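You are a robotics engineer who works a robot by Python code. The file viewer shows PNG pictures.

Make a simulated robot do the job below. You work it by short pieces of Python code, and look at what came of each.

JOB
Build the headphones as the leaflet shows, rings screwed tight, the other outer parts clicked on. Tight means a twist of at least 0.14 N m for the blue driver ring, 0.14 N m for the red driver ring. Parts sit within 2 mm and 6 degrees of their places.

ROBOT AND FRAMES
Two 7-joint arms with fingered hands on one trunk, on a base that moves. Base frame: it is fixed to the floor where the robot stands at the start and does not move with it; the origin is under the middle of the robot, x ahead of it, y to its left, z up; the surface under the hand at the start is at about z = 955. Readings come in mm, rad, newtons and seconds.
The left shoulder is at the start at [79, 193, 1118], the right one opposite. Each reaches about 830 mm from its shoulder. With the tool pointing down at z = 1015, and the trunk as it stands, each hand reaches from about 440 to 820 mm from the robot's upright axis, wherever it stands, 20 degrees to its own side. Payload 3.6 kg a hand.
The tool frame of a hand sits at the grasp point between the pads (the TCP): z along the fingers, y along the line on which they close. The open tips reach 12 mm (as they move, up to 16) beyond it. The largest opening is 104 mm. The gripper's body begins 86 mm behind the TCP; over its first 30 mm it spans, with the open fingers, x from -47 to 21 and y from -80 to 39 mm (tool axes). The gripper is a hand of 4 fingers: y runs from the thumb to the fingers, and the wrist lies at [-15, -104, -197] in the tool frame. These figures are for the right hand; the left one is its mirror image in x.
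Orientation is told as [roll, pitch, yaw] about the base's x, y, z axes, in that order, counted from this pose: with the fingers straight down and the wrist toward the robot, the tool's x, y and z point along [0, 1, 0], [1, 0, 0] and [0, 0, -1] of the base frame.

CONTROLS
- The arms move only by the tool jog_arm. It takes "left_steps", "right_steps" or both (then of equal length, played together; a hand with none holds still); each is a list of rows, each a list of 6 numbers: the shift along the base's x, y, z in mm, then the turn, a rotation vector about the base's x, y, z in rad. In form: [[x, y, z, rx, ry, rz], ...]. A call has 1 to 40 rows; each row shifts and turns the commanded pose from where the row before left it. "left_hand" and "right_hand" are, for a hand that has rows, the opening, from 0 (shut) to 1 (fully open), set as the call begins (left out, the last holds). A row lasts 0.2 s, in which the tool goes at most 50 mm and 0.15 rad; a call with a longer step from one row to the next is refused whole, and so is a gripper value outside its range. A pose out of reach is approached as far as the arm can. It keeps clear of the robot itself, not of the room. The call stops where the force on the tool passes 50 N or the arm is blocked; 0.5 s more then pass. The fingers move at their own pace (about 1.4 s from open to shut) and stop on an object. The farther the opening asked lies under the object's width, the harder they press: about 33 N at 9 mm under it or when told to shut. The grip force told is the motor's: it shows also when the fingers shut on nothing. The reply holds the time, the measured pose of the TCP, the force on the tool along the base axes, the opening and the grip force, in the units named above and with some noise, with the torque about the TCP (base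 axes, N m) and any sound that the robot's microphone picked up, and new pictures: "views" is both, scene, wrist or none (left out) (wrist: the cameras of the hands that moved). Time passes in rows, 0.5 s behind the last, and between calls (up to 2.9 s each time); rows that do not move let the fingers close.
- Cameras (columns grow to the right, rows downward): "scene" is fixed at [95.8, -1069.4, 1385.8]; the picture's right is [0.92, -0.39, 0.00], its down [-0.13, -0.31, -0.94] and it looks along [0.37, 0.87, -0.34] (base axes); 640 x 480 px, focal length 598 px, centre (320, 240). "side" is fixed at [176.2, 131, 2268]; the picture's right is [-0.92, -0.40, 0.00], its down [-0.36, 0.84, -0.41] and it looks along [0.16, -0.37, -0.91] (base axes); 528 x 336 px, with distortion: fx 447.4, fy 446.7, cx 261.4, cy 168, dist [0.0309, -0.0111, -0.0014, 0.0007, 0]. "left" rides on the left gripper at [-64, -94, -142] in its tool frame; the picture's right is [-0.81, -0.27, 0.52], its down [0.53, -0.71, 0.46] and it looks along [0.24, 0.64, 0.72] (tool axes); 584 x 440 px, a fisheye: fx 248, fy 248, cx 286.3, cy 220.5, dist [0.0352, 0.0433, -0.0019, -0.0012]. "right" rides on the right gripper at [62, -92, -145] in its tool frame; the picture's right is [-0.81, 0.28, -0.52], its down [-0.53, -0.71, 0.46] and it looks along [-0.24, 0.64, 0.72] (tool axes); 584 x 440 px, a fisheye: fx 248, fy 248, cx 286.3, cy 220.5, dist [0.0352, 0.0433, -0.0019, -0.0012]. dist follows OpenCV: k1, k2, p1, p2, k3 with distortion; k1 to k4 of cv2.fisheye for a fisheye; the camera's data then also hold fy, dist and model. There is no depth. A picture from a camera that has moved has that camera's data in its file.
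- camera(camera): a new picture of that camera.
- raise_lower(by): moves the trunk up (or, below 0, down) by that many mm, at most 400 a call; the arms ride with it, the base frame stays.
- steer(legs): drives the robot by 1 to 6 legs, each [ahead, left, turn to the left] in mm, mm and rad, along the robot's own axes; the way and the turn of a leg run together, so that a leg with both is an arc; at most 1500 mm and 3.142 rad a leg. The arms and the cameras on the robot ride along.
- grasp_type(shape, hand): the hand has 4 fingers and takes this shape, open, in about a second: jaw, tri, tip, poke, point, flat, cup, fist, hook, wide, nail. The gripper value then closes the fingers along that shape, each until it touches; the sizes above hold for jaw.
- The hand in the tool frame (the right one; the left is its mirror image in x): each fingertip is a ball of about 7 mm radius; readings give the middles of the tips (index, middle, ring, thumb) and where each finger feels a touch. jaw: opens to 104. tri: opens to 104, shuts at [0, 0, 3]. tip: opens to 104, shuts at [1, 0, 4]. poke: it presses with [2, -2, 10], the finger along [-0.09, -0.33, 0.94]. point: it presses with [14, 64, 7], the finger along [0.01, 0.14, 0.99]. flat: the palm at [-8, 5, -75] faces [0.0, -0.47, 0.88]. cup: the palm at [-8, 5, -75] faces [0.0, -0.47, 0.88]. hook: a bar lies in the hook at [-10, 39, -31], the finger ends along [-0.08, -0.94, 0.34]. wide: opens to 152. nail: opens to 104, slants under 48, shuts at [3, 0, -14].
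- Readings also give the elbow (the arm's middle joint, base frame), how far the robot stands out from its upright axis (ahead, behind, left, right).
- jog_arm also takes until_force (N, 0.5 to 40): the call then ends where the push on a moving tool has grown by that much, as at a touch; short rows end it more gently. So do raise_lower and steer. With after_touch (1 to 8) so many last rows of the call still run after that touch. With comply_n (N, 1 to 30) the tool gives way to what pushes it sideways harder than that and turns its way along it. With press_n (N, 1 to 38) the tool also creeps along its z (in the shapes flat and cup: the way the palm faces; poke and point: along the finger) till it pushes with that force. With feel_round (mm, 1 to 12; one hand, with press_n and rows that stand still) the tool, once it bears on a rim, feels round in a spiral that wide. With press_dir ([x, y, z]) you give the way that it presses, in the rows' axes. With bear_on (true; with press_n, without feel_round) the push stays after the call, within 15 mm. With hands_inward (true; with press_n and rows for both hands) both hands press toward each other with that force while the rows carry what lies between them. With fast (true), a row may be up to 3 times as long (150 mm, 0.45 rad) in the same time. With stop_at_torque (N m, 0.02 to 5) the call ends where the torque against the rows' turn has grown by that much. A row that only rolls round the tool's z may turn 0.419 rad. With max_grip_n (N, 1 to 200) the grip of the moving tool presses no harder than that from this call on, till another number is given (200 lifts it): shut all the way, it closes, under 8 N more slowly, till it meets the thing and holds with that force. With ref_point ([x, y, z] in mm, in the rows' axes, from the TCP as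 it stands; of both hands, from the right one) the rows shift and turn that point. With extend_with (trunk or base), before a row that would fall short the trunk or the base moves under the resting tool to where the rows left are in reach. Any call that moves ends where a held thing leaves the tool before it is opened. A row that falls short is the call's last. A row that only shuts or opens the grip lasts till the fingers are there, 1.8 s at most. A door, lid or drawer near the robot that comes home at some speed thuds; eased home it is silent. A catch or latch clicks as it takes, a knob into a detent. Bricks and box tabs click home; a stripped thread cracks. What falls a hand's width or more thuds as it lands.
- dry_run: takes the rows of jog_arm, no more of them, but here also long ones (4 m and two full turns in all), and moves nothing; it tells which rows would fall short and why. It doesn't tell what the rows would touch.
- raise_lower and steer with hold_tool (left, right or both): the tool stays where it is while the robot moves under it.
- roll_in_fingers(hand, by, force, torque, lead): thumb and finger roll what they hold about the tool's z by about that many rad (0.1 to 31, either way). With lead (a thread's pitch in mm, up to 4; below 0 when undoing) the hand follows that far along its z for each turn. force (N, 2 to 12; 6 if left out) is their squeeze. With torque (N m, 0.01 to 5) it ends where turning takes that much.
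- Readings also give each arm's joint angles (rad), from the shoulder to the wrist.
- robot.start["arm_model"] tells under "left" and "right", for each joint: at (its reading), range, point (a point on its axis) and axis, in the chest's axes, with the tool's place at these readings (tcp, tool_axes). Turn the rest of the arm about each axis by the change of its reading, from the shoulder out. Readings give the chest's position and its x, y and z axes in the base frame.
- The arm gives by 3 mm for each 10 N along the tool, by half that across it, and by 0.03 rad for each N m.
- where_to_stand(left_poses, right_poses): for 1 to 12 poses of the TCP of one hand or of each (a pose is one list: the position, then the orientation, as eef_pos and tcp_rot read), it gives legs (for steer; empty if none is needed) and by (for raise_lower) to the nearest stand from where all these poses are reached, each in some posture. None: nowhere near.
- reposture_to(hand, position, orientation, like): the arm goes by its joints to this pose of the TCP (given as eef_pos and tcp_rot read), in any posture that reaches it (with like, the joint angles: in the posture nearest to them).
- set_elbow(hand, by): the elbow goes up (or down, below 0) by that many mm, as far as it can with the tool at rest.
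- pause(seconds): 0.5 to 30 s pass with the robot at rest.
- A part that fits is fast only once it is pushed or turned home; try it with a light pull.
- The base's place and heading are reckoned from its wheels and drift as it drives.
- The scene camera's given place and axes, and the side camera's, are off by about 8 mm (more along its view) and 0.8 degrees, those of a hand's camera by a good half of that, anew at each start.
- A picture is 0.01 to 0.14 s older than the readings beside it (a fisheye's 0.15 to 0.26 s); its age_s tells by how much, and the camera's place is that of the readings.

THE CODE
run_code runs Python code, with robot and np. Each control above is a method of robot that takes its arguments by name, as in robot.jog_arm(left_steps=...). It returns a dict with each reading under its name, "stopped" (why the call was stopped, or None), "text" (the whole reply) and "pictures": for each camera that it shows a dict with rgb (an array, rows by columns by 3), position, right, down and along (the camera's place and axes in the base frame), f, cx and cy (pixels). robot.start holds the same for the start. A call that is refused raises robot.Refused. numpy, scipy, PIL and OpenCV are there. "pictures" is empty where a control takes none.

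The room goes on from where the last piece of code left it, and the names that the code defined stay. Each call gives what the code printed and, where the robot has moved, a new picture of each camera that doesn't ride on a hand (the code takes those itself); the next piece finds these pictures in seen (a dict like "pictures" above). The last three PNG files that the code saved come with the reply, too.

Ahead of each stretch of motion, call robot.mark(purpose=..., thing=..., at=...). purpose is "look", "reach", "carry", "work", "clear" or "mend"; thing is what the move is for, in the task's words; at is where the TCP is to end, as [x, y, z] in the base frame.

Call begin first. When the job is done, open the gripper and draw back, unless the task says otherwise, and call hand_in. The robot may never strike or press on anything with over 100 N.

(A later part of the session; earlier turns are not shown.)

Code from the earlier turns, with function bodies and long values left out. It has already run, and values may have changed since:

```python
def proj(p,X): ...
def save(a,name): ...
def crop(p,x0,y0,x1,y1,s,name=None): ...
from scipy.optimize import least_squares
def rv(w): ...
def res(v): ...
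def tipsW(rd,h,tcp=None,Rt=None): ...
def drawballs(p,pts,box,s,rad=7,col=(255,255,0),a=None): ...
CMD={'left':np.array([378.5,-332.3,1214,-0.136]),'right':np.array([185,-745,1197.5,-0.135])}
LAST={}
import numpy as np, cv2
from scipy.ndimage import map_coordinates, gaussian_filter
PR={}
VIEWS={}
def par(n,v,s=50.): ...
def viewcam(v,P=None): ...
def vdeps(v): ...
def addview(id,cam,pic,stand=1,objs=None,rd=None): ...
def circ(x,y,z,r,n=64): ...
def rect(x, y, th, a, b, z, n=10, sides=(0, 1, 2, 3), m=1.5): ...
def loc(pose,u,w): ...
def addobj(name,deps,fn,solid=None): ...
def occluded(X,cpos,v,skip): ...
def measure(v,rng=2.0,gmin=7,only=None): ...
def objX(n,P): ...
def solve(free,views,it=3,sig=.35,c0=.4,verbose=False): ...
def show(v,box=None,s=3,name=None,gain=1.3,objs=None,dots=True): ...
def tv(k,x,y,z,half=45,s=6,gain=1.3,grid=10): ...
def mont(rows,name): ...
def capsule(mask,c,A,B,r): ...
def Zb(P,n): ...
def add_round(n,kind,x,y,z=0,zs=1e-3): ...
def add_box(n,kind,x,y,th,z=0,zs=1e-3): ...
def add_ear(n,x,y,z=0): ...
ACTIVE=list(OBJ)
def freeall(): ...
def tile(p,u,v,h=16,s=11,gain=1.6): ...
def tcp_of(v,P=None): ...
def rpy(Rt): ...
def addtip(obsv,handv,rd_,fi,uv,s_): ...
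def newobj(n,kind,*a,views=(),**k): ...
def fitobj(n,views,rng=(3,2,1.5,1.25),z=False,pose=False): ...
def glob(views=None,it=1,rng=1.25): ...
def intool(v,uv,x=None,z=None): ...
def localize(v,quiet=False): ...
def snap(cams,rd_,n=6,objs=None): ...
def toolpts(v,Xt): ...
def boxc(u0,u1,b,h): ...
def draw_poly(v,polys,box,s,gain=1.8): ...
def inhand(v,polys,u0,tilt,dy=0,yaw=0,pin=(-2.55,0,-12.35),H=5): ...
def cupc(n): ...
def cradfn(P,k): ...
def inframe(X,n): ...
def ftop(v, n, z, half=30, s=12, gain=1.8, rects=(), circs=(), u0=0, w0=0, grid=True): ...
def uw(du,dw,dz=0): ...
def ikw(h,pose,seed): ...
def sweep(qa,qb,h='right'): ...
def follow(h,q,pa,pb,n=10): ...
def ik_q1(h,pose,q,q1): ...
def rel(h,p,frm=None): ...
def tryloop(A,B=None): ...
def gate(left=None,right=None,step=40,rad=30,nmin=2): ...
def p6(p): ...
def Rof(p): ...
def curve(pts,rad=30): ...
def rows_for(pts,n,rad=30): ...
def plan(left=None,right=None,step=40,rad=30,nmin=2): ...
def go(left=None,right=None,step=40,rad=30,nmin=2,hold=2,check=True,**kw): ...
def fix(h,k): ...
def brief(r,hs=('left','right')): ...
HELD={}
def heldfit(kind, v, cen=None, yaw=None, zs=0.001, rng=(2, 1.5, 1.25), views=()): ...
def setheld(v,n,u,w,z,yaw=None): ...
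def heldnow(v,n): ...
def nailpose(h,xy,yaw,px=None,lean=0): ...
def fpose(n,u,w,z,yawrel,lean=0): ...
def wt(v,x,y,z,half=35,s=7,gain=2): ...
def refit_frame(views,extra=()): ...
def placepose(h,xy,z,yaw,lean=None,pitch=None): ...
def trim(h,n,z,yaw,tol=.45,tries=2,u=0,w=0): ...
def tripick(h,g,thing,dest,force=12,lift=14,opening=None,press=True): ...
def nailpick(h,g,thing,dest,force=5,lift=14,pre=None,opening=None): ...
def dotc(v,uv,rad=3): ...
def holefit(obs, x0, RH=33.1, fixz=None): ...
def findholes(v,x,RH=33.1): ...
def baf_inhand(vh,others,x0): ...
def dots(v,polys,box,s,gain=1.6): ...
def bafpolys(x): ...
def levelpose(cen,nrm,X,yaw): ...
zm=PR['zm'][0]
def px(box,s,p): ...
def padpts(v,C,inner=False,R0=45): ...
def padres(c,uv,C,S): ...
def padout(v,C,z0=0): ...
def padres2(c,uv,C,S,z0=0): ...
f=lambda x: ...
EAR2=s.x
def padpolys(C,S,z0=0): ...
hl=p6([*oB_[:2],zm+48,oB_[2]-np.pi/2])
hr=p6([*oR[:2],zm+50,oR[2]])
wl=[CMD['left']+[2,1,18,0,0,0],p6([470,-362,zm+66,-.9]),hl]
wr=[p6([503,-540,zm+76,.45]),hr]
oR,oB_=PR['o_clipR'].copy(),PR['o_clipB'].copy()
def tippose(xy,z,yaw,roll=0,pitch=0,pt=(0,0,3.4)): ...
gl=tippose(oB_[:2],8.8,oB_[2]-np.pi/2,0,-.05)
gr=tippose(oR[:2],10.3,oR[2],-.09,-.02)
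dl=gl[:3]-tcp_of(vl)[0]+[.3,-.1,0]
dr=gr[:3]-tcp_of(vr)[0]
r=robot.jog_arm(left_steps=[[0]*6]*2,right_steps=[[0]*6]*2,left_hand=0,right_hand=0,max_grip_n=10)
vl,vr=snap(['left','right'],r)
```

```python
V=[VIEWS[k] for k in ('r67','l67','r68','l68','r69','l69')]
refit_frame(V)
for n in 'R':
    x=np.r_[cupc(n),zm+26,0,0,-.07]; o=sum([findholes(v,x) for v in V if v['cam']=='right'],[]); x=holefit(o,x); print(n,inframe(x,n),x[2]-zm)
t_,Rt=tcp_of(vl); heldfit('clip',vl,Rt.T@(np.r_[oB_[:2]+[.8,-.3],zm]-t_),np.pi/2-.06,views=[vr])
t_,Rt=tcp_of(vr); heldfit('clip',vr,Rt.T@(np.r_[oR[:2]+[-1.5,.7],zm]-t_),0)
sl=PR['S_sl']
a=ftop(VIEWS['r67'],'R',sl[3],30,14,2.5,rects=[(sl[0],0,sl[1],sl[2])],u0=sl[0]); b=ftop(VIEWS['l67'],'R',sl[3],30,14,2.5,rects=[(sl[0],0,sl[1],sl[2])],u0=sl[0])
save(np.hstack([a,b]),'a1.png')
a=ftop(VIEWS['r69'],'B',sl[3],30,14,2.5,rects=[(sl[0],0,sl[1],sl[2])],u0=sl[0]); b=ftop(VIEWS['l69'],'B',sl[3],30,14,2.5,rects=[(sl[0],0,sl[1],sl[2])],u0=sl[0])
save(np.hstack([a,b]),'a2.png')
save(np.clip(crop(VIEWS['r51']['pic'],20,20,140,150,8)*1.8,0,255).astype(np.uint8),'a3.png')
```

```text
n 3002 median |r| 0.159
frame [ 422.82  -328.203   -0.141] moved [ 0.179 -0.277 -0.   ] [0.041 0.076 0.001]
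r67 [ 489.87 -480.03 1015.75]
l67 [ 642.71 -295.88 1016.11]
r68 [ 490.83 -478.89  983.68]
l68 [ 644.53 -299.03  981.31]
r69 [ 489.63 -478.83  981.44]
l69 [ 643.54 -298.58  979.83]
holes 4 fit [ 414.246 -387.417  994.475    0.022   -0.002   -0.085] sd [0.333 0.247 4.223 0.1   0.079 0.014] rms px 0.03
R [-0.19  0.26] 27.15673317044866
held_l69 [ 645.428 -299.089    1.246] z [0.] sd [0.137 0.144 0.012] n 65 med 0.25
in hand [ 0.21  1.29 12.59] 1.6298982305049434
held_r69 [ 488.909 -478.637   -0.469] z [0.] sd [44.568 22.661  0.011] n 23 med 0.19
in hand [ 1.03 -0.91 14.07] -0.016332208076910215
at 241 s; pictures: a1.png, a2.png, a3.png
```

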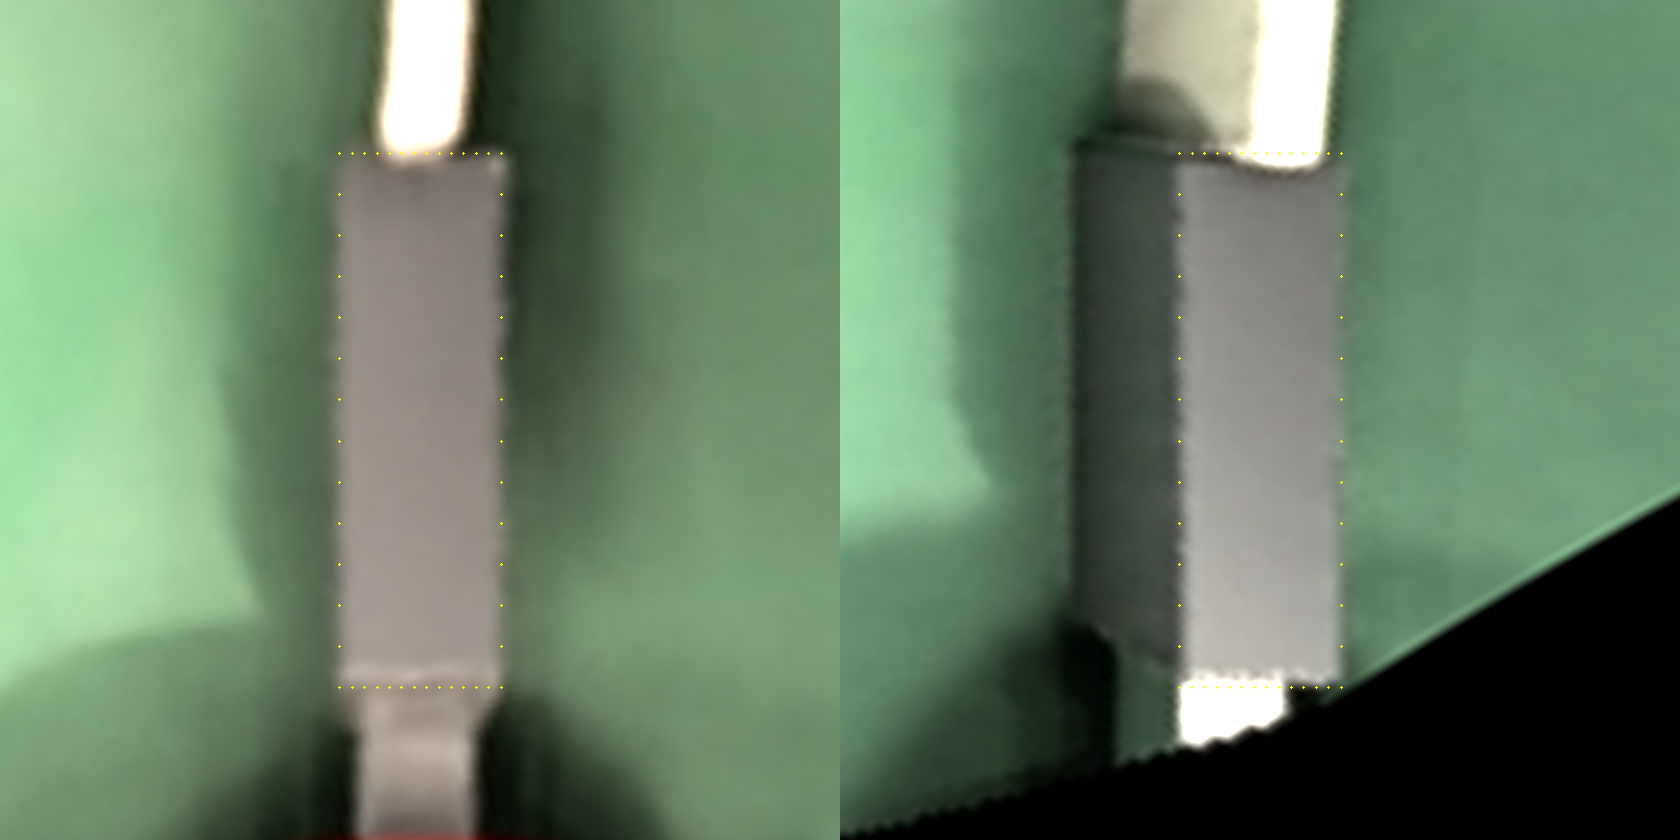

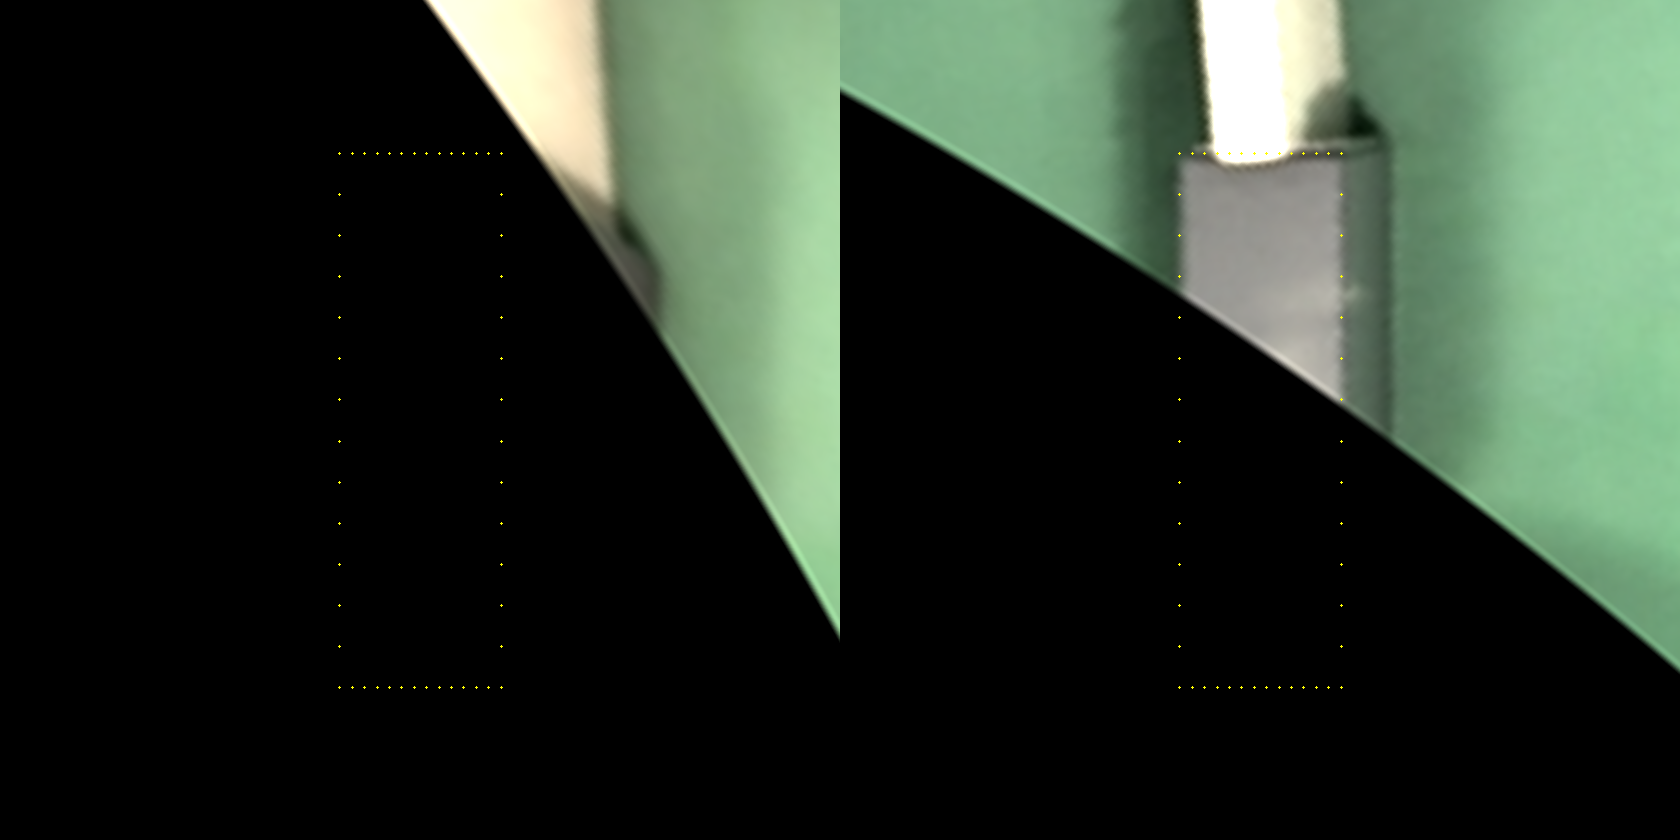

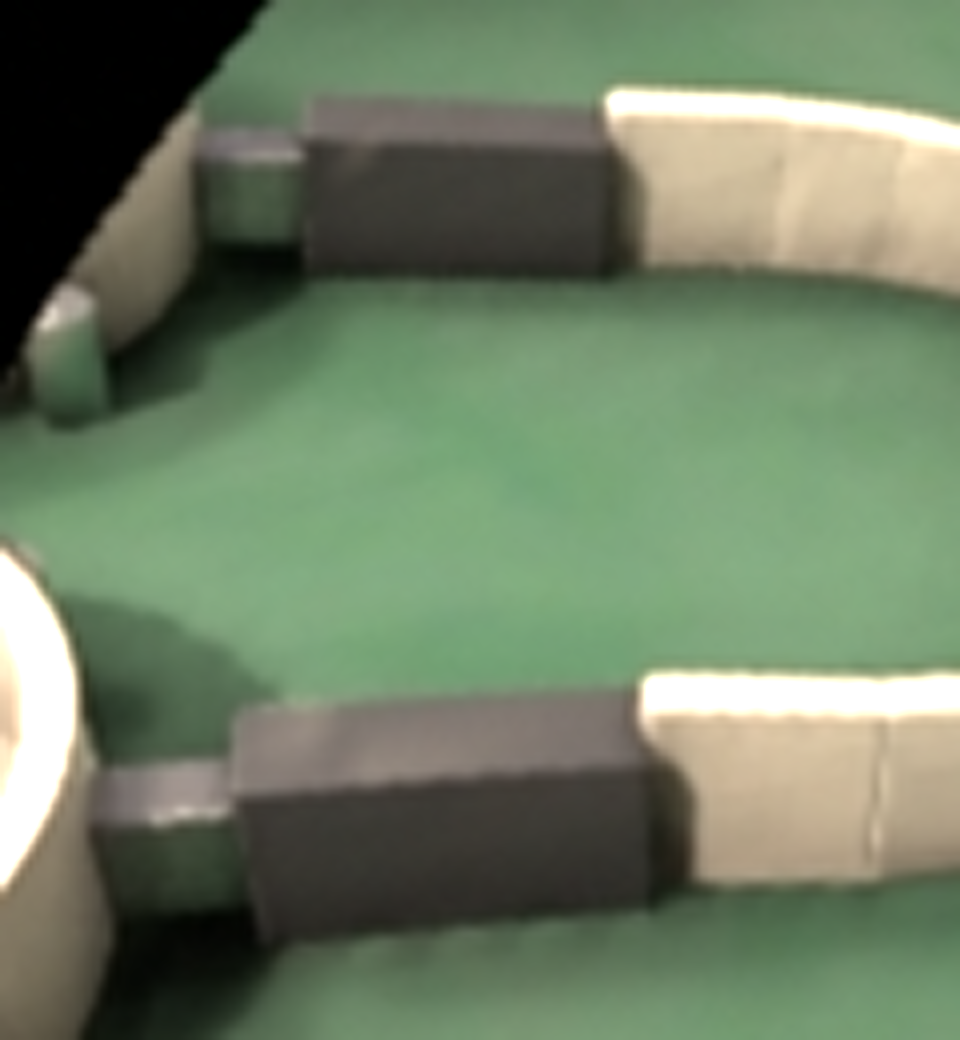

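```python
CMD['left']=np.r_[tcp_of(vl)[0],gl[3:]]; CMD['right']=np.r_[tcp_of(vr)[0],gr[3:]]
th=PR['frame'][2]
g=placepose('left',cupc('B')+uw(73.3,0)[:2],23,th); print(g)
wl=[CMD['left']+[-2,1,20,-.05,0,0],CMD['left']+[-50,8,42,-.5,0,0],g+[14,-2,17,.12,0,0],g]
gr2=CMD['right'].copy(); gr2[:2]=[517,-460]; gr2[3]=-.14
wr=[CMD['right']+[2,2,4,.02,0,0],gr2+[-2,-2,4,-.02,0,0],gr2+[0,0,.2,0,0,0]]
p2=gr2+[0,0,18,0,0,0]; p3=tippose([517,-460],9.2,1.43,0,-.05)
print(gate(left=wl,right=wr,step=26))
robot.mark(purpose="carry",thing="blue clip",at=[float(x) for x in g[:3]])
r=go(left=wl,right=wr,step=26)
vl,vr=snap(['left','right'],r)
crop(vr['pic'],0,0,584,440,2,'a_right.png'); crop(vl['pic'],0,0,584,440,2,'a_left.png')
```

```text
[ 503.998 -277.064 1002.832   -1.771    0.      -0.05 ]
True
t 246.7 
  left [505.2, -277.7, 1003.7] [0.001, -0.048, -1.767] F [-0.3, -0.22, 0.06] M [-0.01, 0.0, 0.0] w 16.7 g 9.8 tips [-8.1, 15.3, 2.3] [-0.3, -14.2, 2.4] touch [[-8.3, 10.6, 3.2], [8.9, 9.8, 3.3], None, [0.7, -8.0, 3.5]]
  right [518.0, -459.2, 982.1] [-0.086, -0.017, -0.147] F [-0.09, 0.1, 0.36] M [0.01, -0.03, -0.01] w 29.6 g 10.0 tips [8.7, 21.3, 4.0] [0.0, -25.8, 3.4] touch [[7.5, 17.5, 3.4], [-8.7, 17.0, 3.8], None, [0.8, -19.5, 2.1]]
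l70 tcp [ 503.39 -277.54 1003.48] [ 0.004 -0.047 -1.767] n 517 med 0.24 corr [-0.2 -0.7  0.5] sd [0.14 0.08 0.06]
r70 tcp [ 518.01 -460.27  981.23] [-0.085 -0.017 -0.146] n 338 med 0.14 corr [ 0.6  1.1 -0.8] sd [0.07 0.06 0.08]
at 247 s; pictures: scene, side, a_right.png, a_left.png
```

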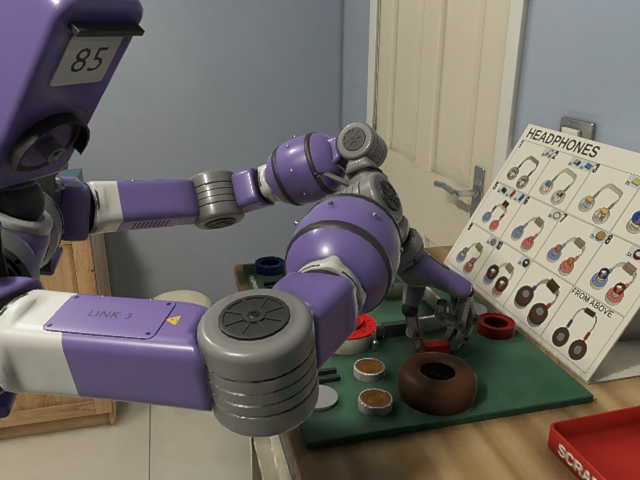

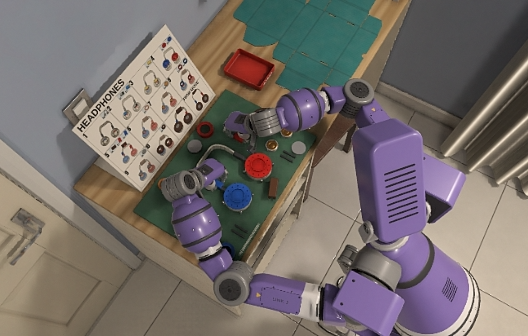

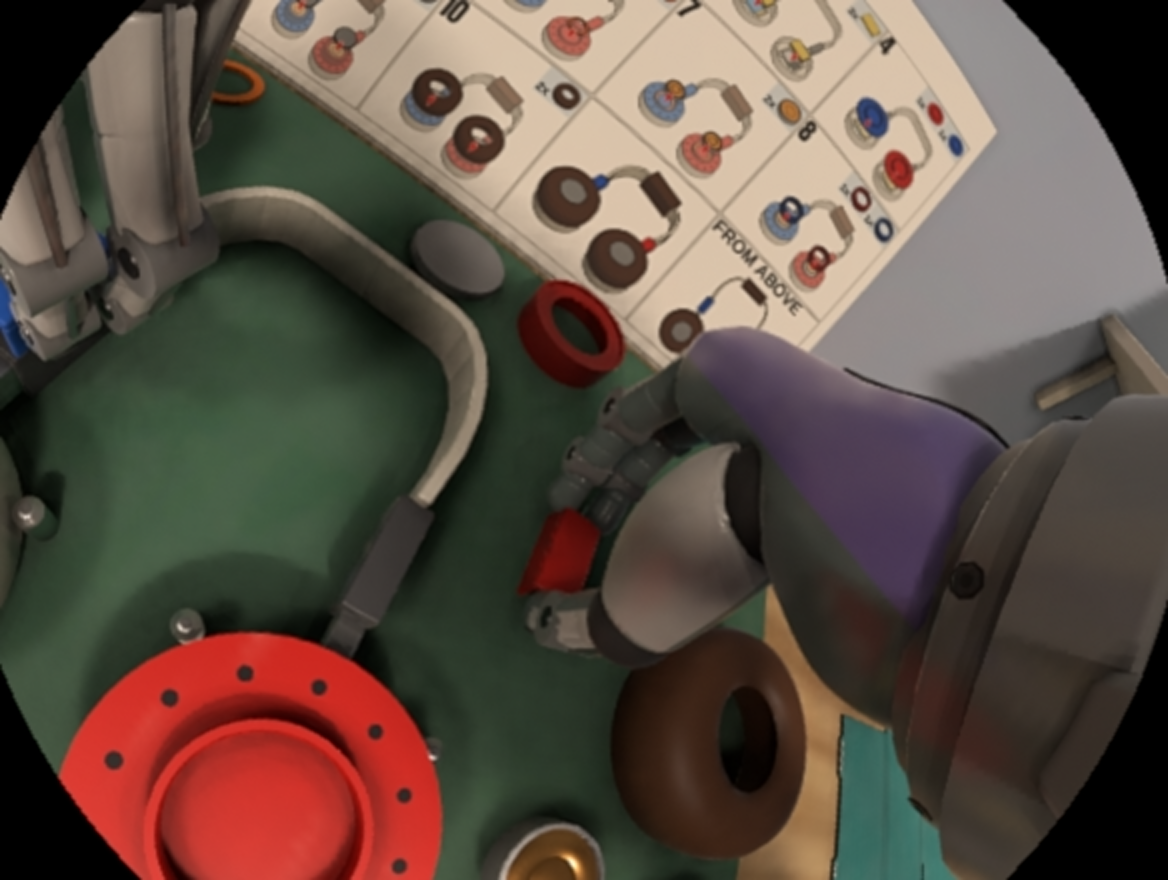

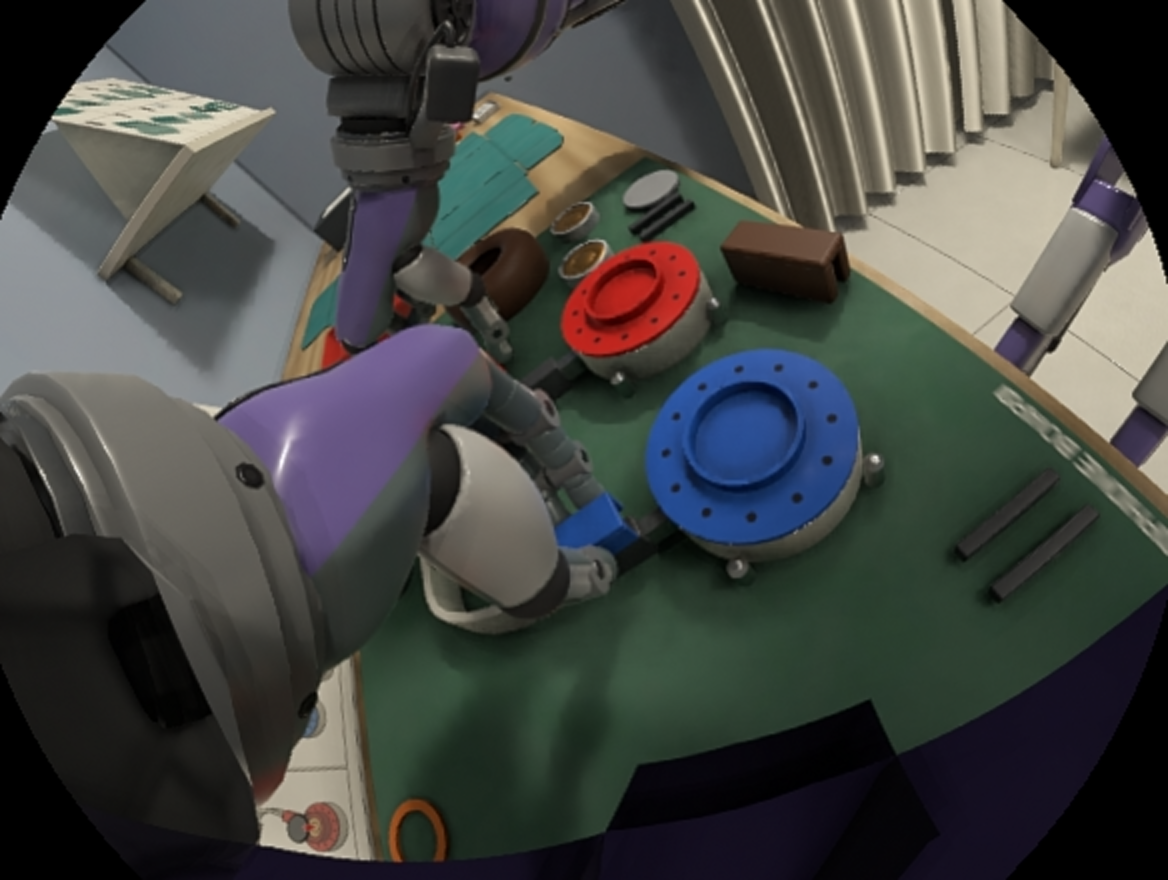

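```python
HB=dict(z=26.,R=33.1,B=-.107+.141,Rr=-.08+.141)
def holeX(n,fr=None,hb=None):
    fr=PR['frame'] if fr is None else fr; hb=hb or HB; c=np.array(loc(fr,0,(1 if n=='B' else -1)*PR['S_cup'][0])); a=fr[2]+hb['B' if n=='B' else 'Rr']+np.arange(12)*np.pi/6
    return np.c_[c[0]+hb['R']*np.cos(a),c[1]+hb['R']*np.sin(a),np.full(12,zm+hb['z'])]
def dotc2(v,uv,rp):
    g_=v['img'].max(2); k=int(np.ceil(rp+2)); u,w=int(round(uv[0])),int(round(uv[1])); rad=2
    if not(k+4<u<g_.shape[1]-k-4 and k+4<w<g_.shape[0]-k-4): return None
    sub=gaussian_filter(g_[w-rad-2:w+rad+3,u-rad-2:u+rad+3],max(.6,rp*.5))[2:-2,2:-2]; j,i=np.unravel_index(sub.argmin(),sub.shape); u+=i-rad; w+=j-rad
    sub=g_[w-k:w+k+1,u-k:u+k+1]; ring=np.r_[sub[0],sub[-1],sub[:,0],sub[:,-1]]; bg=np.median(ring)
    wt_=np.clip(bg-sub-.25*(bg-sub.min()),0,None); yy,xx=np.mgrid[-k:k+1,-k:k+1]
    if wt_.sum()<=0: return None
    q=np.array([u+(wt_*xx).sum()/wt_.sum(),w+(wt_*yy).sum()/wt_.sum()])
    rgb=v['pic']['rgb'][w-k:w+k+1,u-k:u+k+1].astype(float); col=np.median(np.r_[rgb[0],rgb[-1]],0)
    if (bg-sub.min())/bg<.16 or ring.std()/bg>.13 or np.linalg.norm(q-uv)>2.8 or col.max()<2*col.min(): return None
    return q
def holeobs(views,ns='BR'):
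    out=[]
    for v in views:
        c=viewcam(v)
        for n in ns:
            X=holeX(n)
            for k,(P,uv) in enumerate(zip(X,proj(c,X))):
                q=dotc2(v,uv,1.5*c['f']/np.linalg.norm(P-c['position']))
                if q is not None: out.append((v,n,k,q))
    return out
def frame_holes(views,full=False,apply=True):
    for it in range(2):
        obs=holeobs(views); cams={v['id']:viewcam(v) for v in views}; f0=PR['frame'].copy()
        def un(x): return x[:3],(dict(z=x[3],R=x[4],B=x[5],Rr=x[6]) if full else HB)
        def f(x):
            fr,hb=un(x); X={n:holeX(n,fr,hb) for n in 'BR'}
            return np.r_[np.concatenate([proj(cams[v['id']],X[n][k])-q for v,n,k,q in obs])/.25,(x[:2]-f0[:2])/3,(x[2]-f0[2])/.01]
        s=least_squares(f,np.r_[f0,HB['z'],HB['R'],HB['B'],HB['Rr']] if full else f0,loss='soft_l1')
        fr,hb=un(s.x)
        if not apply: break
        PR['frame']=np.array(fr); HB.update(hb)
    from collections import Counter
    print('frame',fr.round(3),HB if full else '',dict(Counter(v['id']+n for v,n,k,q in obs)),'med px',round(np.median(abs(s.fun[:-3]))*.25,2)); return fr
print(PR['frame'])
frame_holes([VIEWS[k] for k in ('r67','r68','r69','r70','l70')],full=True)
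for k in ('r67','r69','r70','l70'): frame_holes([VIEWS[k]],apply=False)
```

```text
[ 422.82  -328.203   -0.141]
frame [ 422.622 -327.965   -0.139] {'z': np.float64(26.63024993256523), 'R': np.float64(33.01806371713354), 'B': np.float64(0.030761873967276383), 'Rr': np.float64(0.05272600024874207)} {'r67R': 9, 'r68R': 7, 'r69R': 7, 'r70R': 6, 'l70B': 12, 'l70R': 7} med px 0.06
frame [ 422.607 -327.985   -0.139]  {'r67R': 9} med px 0.05
frame [ 422.611 -327.951   -0.139]  {'r69R': 7} med px 0.06
frame [ 422.747 -327.985   -0.139]  {'r70R': 6} med px 0.03
frame [ 422.423 -327.956   -0.142]  {'l70B': 12, 'l70R': 7} med px 0.11
at 247 s; pictures: none, as the robot has not moved
```

```python
frame_holes([vl]); th=PR['frame'][2]
H0=dict(HELD['left'])
heldnow(vl,'B')
n=heldfit('clip',vl); e,zb=heldnow(vl,'B')
def boxpolys(o,z0,S,m=0): return [rect(o[0],o[1],o[2],S[0],S[1],zm+z0+z_,n=16,m=m)[0] for z_ in (0,S[2])]
def slpolys(n_): 
    c=cupc(n_)+uw(74.1,0)[:2]; return [rect(c[0],c[1],PR['frame'][2],18.5,5.8,zm+z_,n=16,m=0)[0] for z_ in (18.7,)]
save(dots(vl,boxpolys(PR['o_'+n],zb,PR['S_clip'])+slpolys('B'),(265,230,345,305),13,2.2),'a1.png')
save(dots(vr,boxpolys(PR['o_'+n],zb,PR['S_clip'])+slpolys('B'),(0,95,80,215),8,2.2),'a2.png')
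```

```text
frame [ 422.421 -327.956   -0.142]  {'l70B': 12, 'l70R': 7} med px 0.11
part at u,w [73.19 -0.63] z 23.65 yaw 0.004
held_l70 [ 503.945 -279.377   -0.108] z [23.647] sd [0.168 0.358 0.026] n 15 med 0.07
in hand [ 0.85  1.11 12.59] 1.6594499108171983
part at u,w [73.85 -0.49] z 23.65 yaw 0.034
at 247 s; pictures: a1.png, a2.png
```

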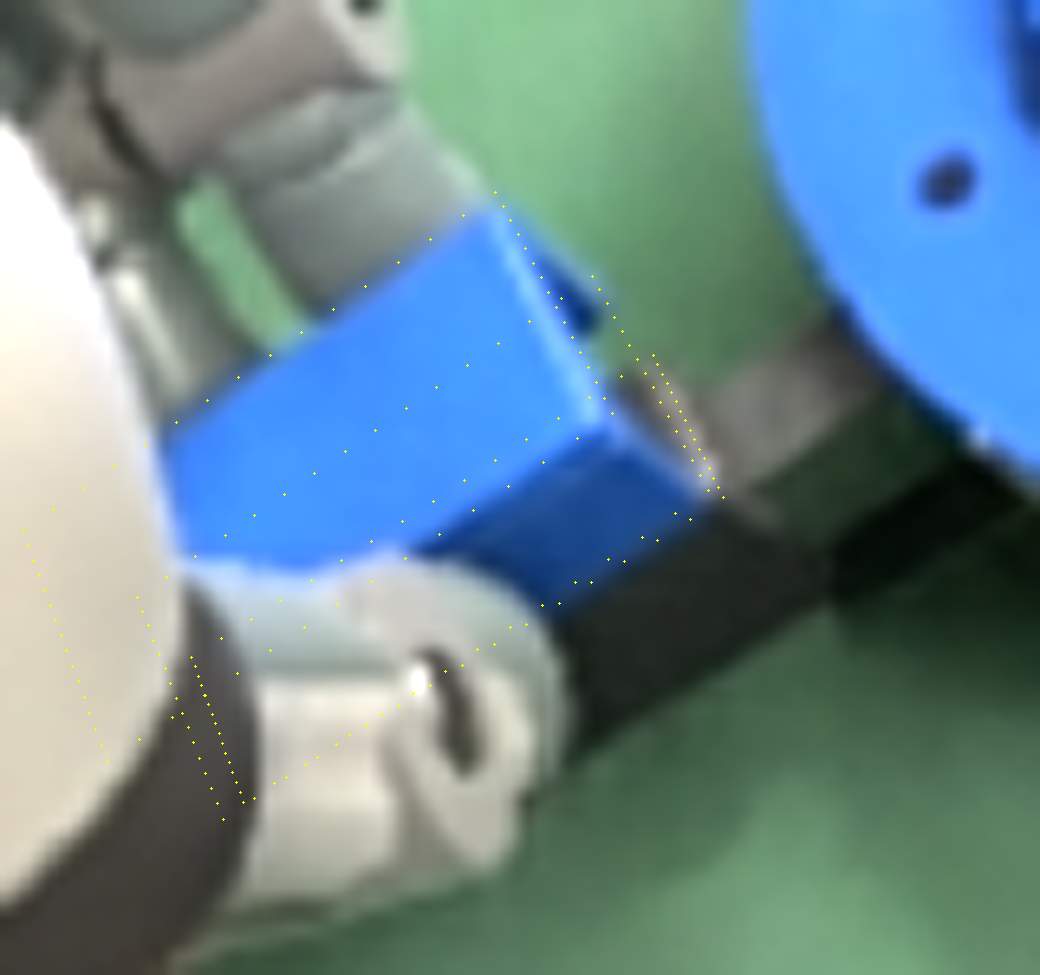

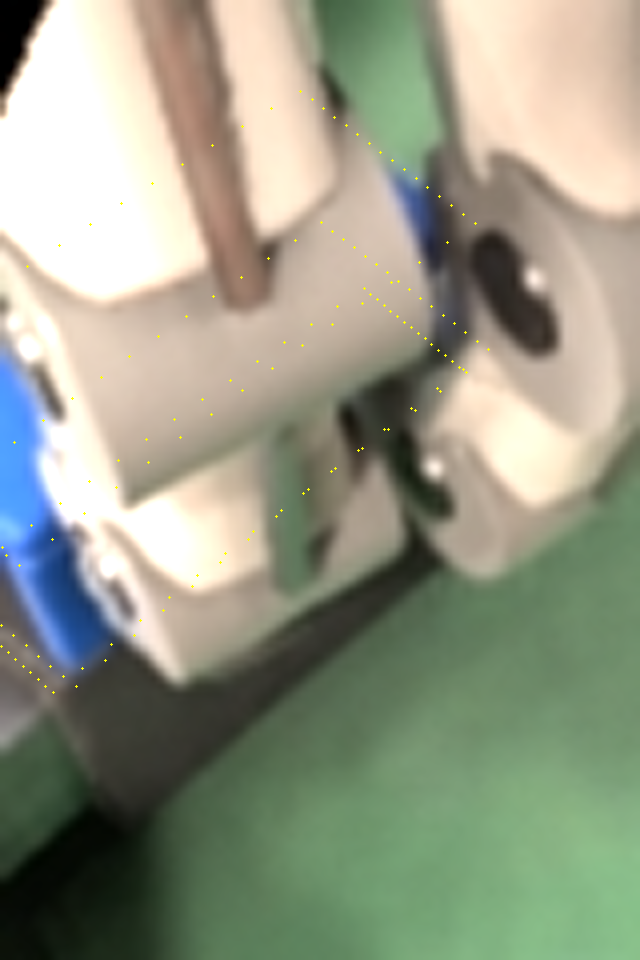

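```python
save(np.clip(crop(vl['pic'],270,238,330,295,17)*2.2,0,255).astype(np.uint8),'a1.png')
save(np.clip(crop(vr['pic'],0,105,70,200,11)*2.2,0,255).astype(np.uint8),'a2.png')
```

```text
at 247 s; pictures: a1.png, a2.png
```

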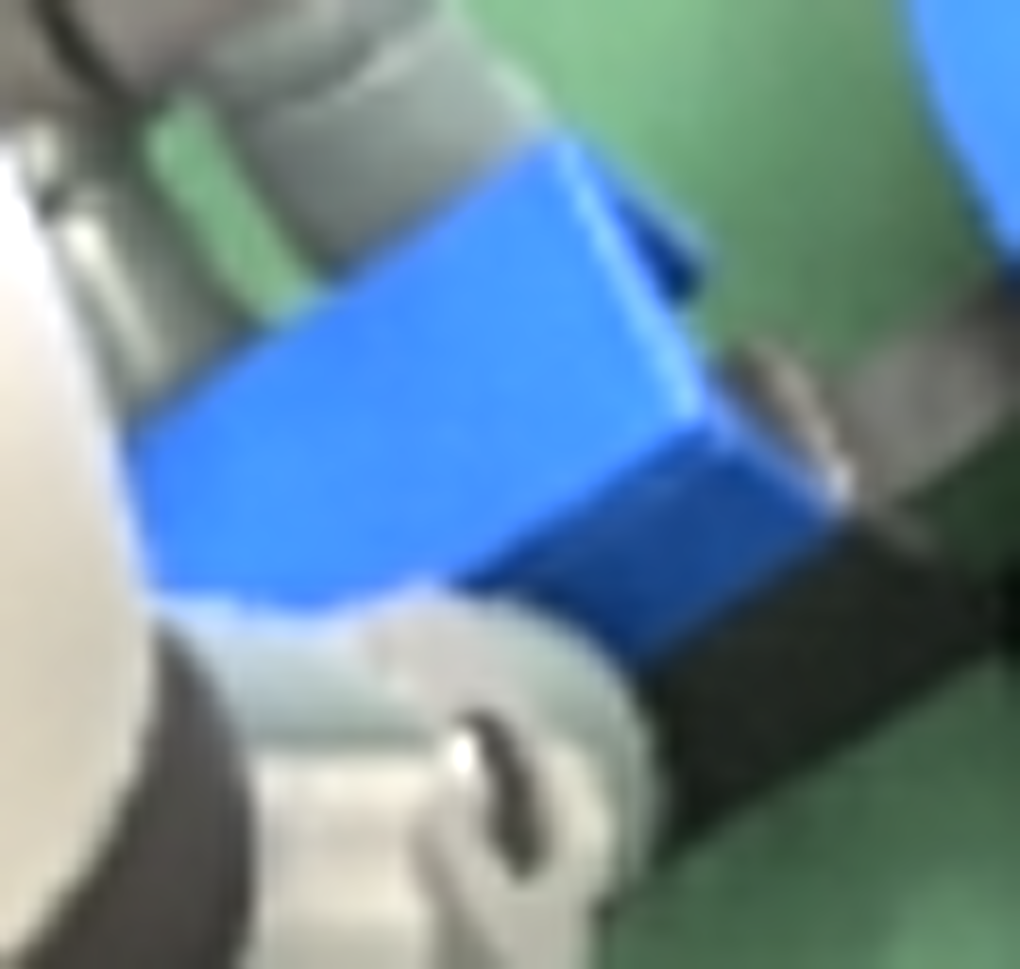

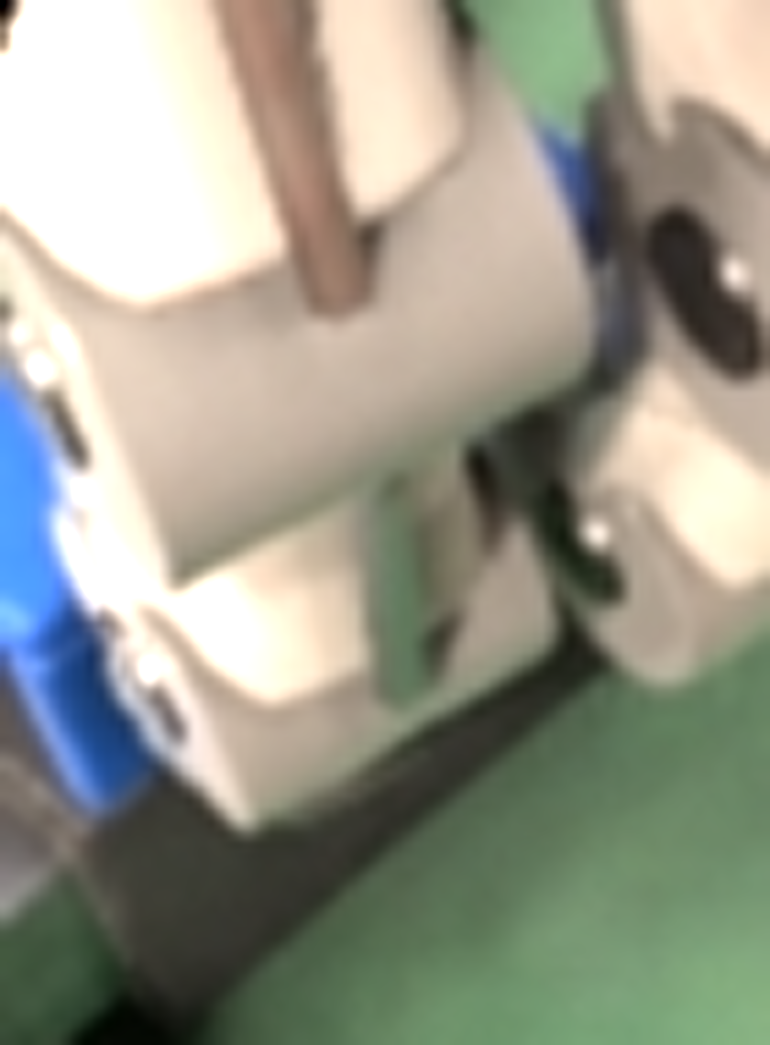

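```python
def boxfit(obs,n_,x0,sz=.6,st=.04,uoff=0):
    # obs: (view,uv,P) or (view,uv,P,Q) in part coordinates; x: u,w,z,yaw,roll,pitch in the frame's axes about cup n_
    th=PR['frame'][2]; cams=[viewcam(o[0]) for o in obs]
    def W(x,P): return np.r_[cupc(n_)+np.array(uw(x[0],x[1])[:2]),zm+x[2]]+np.array(P,float)@(rv([0,0,th+x[3]])@rv([x[4],x[5],0])).T
    def f(x):
        out=[]
        for c,o in zip(cams,obs):
            if len(o)==3: out+=list(proj(c,W(x,o[2]))-o[1])
            else:
                L=proj(c,W(x,np.linspace(o[2],o[3],41))); i=min(39,np.linalg.norm(L-o[1],axis=1).argmin()); d=L[i+1]-L[i]; d/=np.linalg.norm(d); e=o[1]-L[i]; out.append(d[0]*e[1]-d[1]*e[0])
        return np.r_[np.array(out)/.4,(x[2]-x0[2])/sz,(x[4]-x0[4])/st,(x[5]-x0[5])/st]
    s=least_squares(f,x0,loss='soft_l1',diff_step=None); print('box',s.x.round(3),'sd',np.sqrt(np.diag(np.linalg.inv(s.jac.T@s.jac))).round(3),'res',(s.fun*.4).round(1)); return s.x,W
A,Bw,Hh=18.4,8.85,12.6
pl=lambda p:px((270,238),17,p); prr=lambda p:px((0,105),11,p)
obs=[(vl,pl((560,130)),(-A,-Bw,Hh)),(vl,pl((707,420)),(-A,Bw,Hh)),(vl,pl((840,518)),(-A,Bw,0)),(vl,pl((703,243)),(-A,-Bw,0)),
 (vl,pl((150,430)),(-A,-Bw,Hh),(A,-Bw,Hh)),(vl,pl((330,290)),(-A,-Bw,Hh),(A,-Bw,Hh)),(vl,pl((480,572)),(-A,Bw,Hh),(A,Bw,Hh)),(vl,pl((655,672)),(-A,Bw,0),(A,Bw,0)),
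 (vr,prr((28,643)),(-A,-Bw,Hh)),(vr,prr((103,812)),(-A,-Bw,0)),(vr,prr((560,135)),(A,-Bw,Hh),(A,Bw,Hh))]
xc,W_=boxfit(obs,'B',[73.8,-.5,23.65,0,0,0])
xc1,_=boxfit(obs[:8],'B',[73.8,-.5,23.65,0,0,0])
```

```text
box [74.116  0.352 23.589  0.035  0.015  0.021] sd [0.194 0.334 0.294 0.013 0.018 0.016] res [-0.2  0.2 -0.1 -0.1 -0.2  0.  -0.9 -0.1  0.2  0.5  0.4 -1.2 -0.1  0.5 -0.6  0.3 -0.8 -0.   0.1  0.2]
box [73.788  0.459 23.785  0.017  0.03   0.024] sd [0.328 0.541 0.61  0.016 0.018 0.02 ] res [ 0.3  0.  -0.1 -0.1  0.   0.1 -0.3 -0.1 -0.   0.5  0.2 -1.2  0.1  0.3  0.2]
at 247 s; pictures: none, as the robot has not moved
```

```python
setheld(vl,'B',74.05,0.1,23.6,.027)
d=uw(-.85,-.1,-3)
robot.mark(purpose="work",thing="blue clip",at=[502.6,-277.5,988.])
r=robot.jog_arm(left_steps=[[*map(float,d[:3]),0,0,-.025],[0]*6,[0]*6]); brief(r,['left'])
vl,=snap(['left'],r); frame_holes([vl]); e,zb=heldnow(vl,'B')
if abs(e[1])<.5 and 72.4<e[0]<73.9:
    r=robot.jog_arm(left_steps=[[0,0,-2,0,0,0]]*7,until_force=3); brief(r,['left'])
    r=robot.pause(seconds=.5); brief(r,['left'])
    vl,vr=snap(['left','right'],r); frame_holes([vl]); e,zb=heldnow(vl,'B')
save(np.clip(crop(vl['pic'],265,230,345,305,12)*2.2,0,255).astype(np.uint8),'a1.png')
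save(np.clip(crop(vr['pic'],0,105,90,225,8)*2.2,0,255).astype(np.uint8),'a2.png')
```

```text
in hand {'cen': array([ 1.024,  0.51 , 12.607]), 'yaw': np.float64(1.65271911427102)}
t 247.4 
  left [503.6, -277.9, 999.7] [0.003, -0.048, -1.789] F [0.24, 0.02, -0.35] M [0.01, 0.0, -0.02] w 16.7 g 10.1 tips [-8.1, 15.3, 2.3] [-0.3, -14.2, 2.4] touch [[-7.1, 10.4, 2.6], [9.9, 8.9, 2.9], None, [-0.1, -8.0, 2.5]]
l71 tcp [ 501.88 -276.85  999.84] [ 0.005 -0.048 -1.788] n 447 med 0.21 corr [ 0.6 -0.1 -1.4] sd [0.16 0.09 0.07]
frame [ 422.2   -327.763   -0.141]  {'l71B': 12, 'l71R': 8} med px 0.11
part at u,w [72.74  0.32] z 19.96 yaw 0.006
t 249.6 heard: snap | stopped in row 7 (left hand): the force on the tool changed by as much as was asked; the commanded pose now lies on the row's line, as far along as the tool got
  left [503.7, -277.1, 988.3] [0.003, -0.048, -1.787] F [0.5, -0.3, 0.3] M [-0.01, -0.04, 0.03] w 17.0 g 9.7 tips [-8.1, 15.3, 2.3] [-0.3, -14.2, 2.4] touch [[-7.7, 11.0, 3.7], [8.7, 8.6, 3.0], None, [0.5, -8.0, 3.0]]
t 250.1 
  left [503.7, -277.1, 988.3] [0.003, -0.048, -1.787] F [0.63, -0.36, 0.51] M [-0.03, 0.01, 0.03] w 17.0 g 10.0 tips [-8.1, 15.3, 2.3] [-0.3, -14.2, 2.4] touch [[-7.6, 10.3, 2.1], [8.9, 8.8, 2.9], None, [0.7, -9.0, 2.8]]
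l72 tcp [ 502.03 -276.97  988.51] [ 0.005 -0.047 -1.788] n 468 med 0.22 corr [-0.7 -0.3 -0.5] sd [0.12 0.08 0.05]
r72 tcp [ 517.93 -460.91  981.  ] [-0.084 -0.019 -0.145] n 325 med 0.16 corr [ 0.4  0.8 -0.8] sd [0.08 0.06 0.08]
frame [ 421.982 -327.48    -0.136]  {'l72B': 12, 'l72R': 7} med px 0.11
part at u,w [73.47 -0.4 ] z 8.63 yaw 0.0
at 250 s; pictures: scene, side, a1.png, a2.png
```

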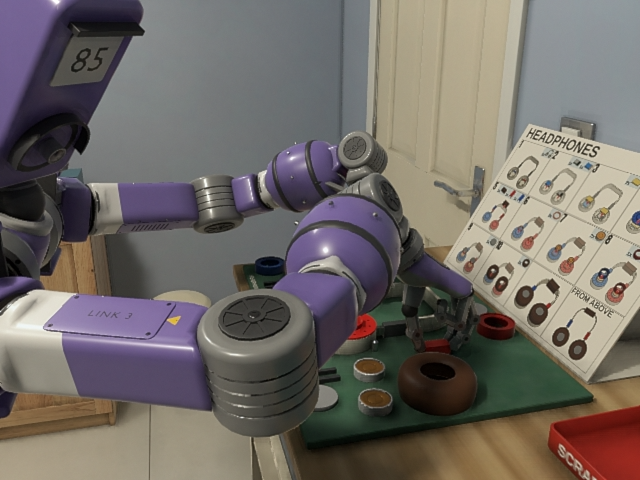

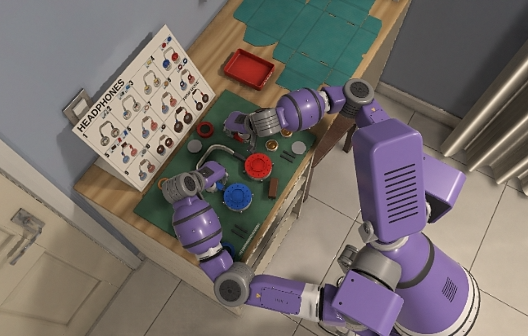

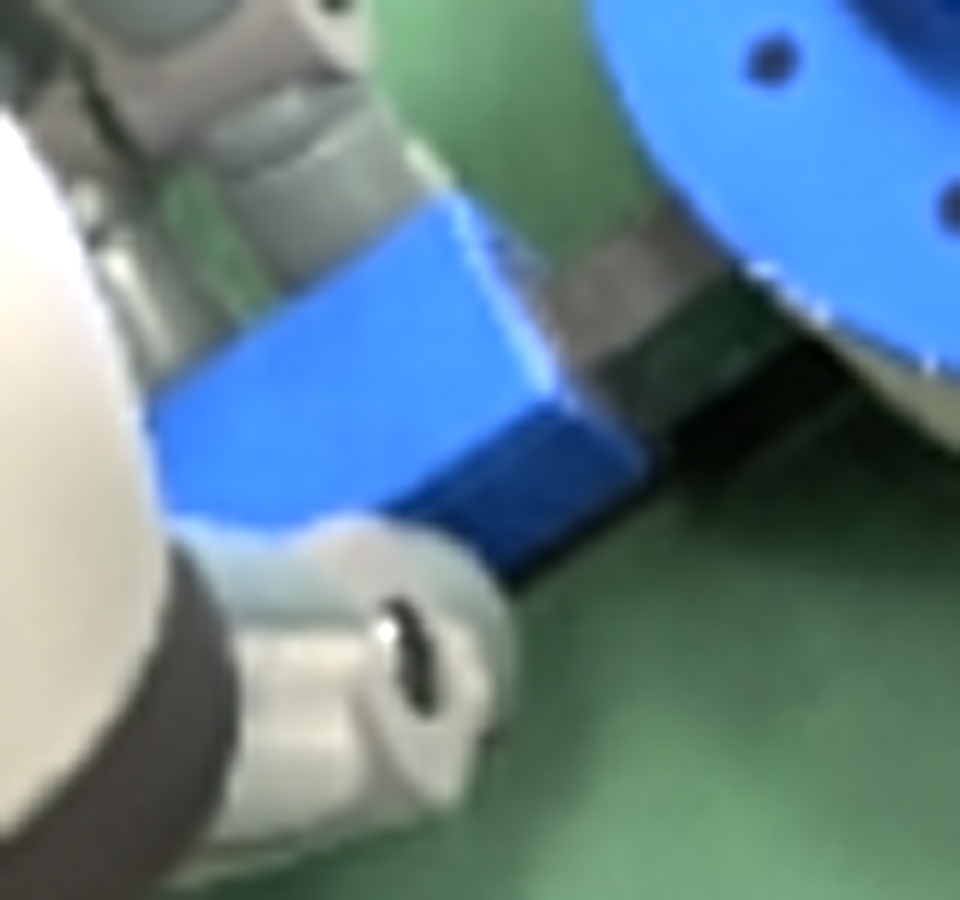

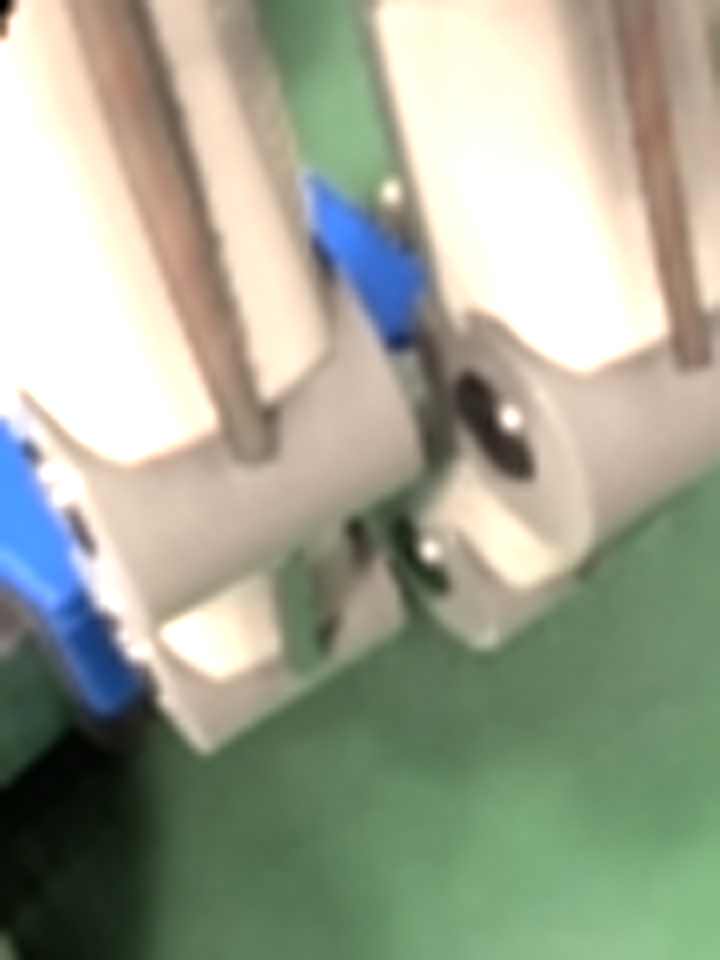

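```python
r=robot.jog_arm(left_steps=[[0,0,-2.5,0,0,0],[0]*6,[0]*6]); brief(r,['left'])
v_,=snap(['left'],r); heldnow(v_,'B')
r=robot.jog_arm(left_steps=[[0,0,4.5,0,0,0],[0]*6,[0]*6,[0]*6]); brief(r,['left']); LAST['r']=r
vl,vr=snap(['left','right'],r); heldnow(vl,'B')
save(np.clip(crop(vl['pic'],265,230,345,305,12)*2.2,0,255).astype(np.uint8),'a1.png')
```

```text
t 250.7 
  left [503.7, -277.1, 988.0] [0.004, -0.05, -1.787] F [0.52, 0.15, 3.21] M [0.03, 0.02, 0.01] w 16.4 g 10.2 tips [-8.1, 15.3, 2.3] [-0.3, -14.2, 2.4] touch [[-7.5, 10.6, 3.7], [9.3, 8.5, 3.5], None, [0.4, -8.0, 3.8]]
l73 tcp [ 501.72 -276.86  988.15] [ 0.008 -0.049 -1.788] n 452 med 0.22 corr [0.  0.1 0.9] sd [0.14 0.08 0.05]
part at u,w [73.19 -0.37] z 8.27 yaw 0.0
t 251.6 
  left [504.3, -277.2, 989.9] [0.005, -0.05, -1.788] F [-0.44, -0.3, -1.23] M [-0.01, 0.02, 0.01] w 17.1 g 10.4 tips [-8.1, 15.3, 2.3] [-0.3, -14.2, 2.4] touch [[-7.7, 9.9, 2.4], [8.5, 8.6, 3.2], None, [0.4, -8.1, 3.1]]
l74 tcp [ 502.16 -276.27  990.42] [ 0.004 -0.048 -1.789] n 440 med 0.23 corr [ 0.   0.6 -0.1] sd [0.17 0.11 0.06]
r74 tcp [ 518.06 -460.46  981.5 ] [-0.086 -0.013 -0.15 ] n 261 med 0.18 corr [ 0.7  1.1 -0.7] sd [0.1  0.07 0.09]
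part at u,w [73.5  0.3] z 10.54 yaw -0.001
at 252 s; pictures: scene, side, a1.png
```

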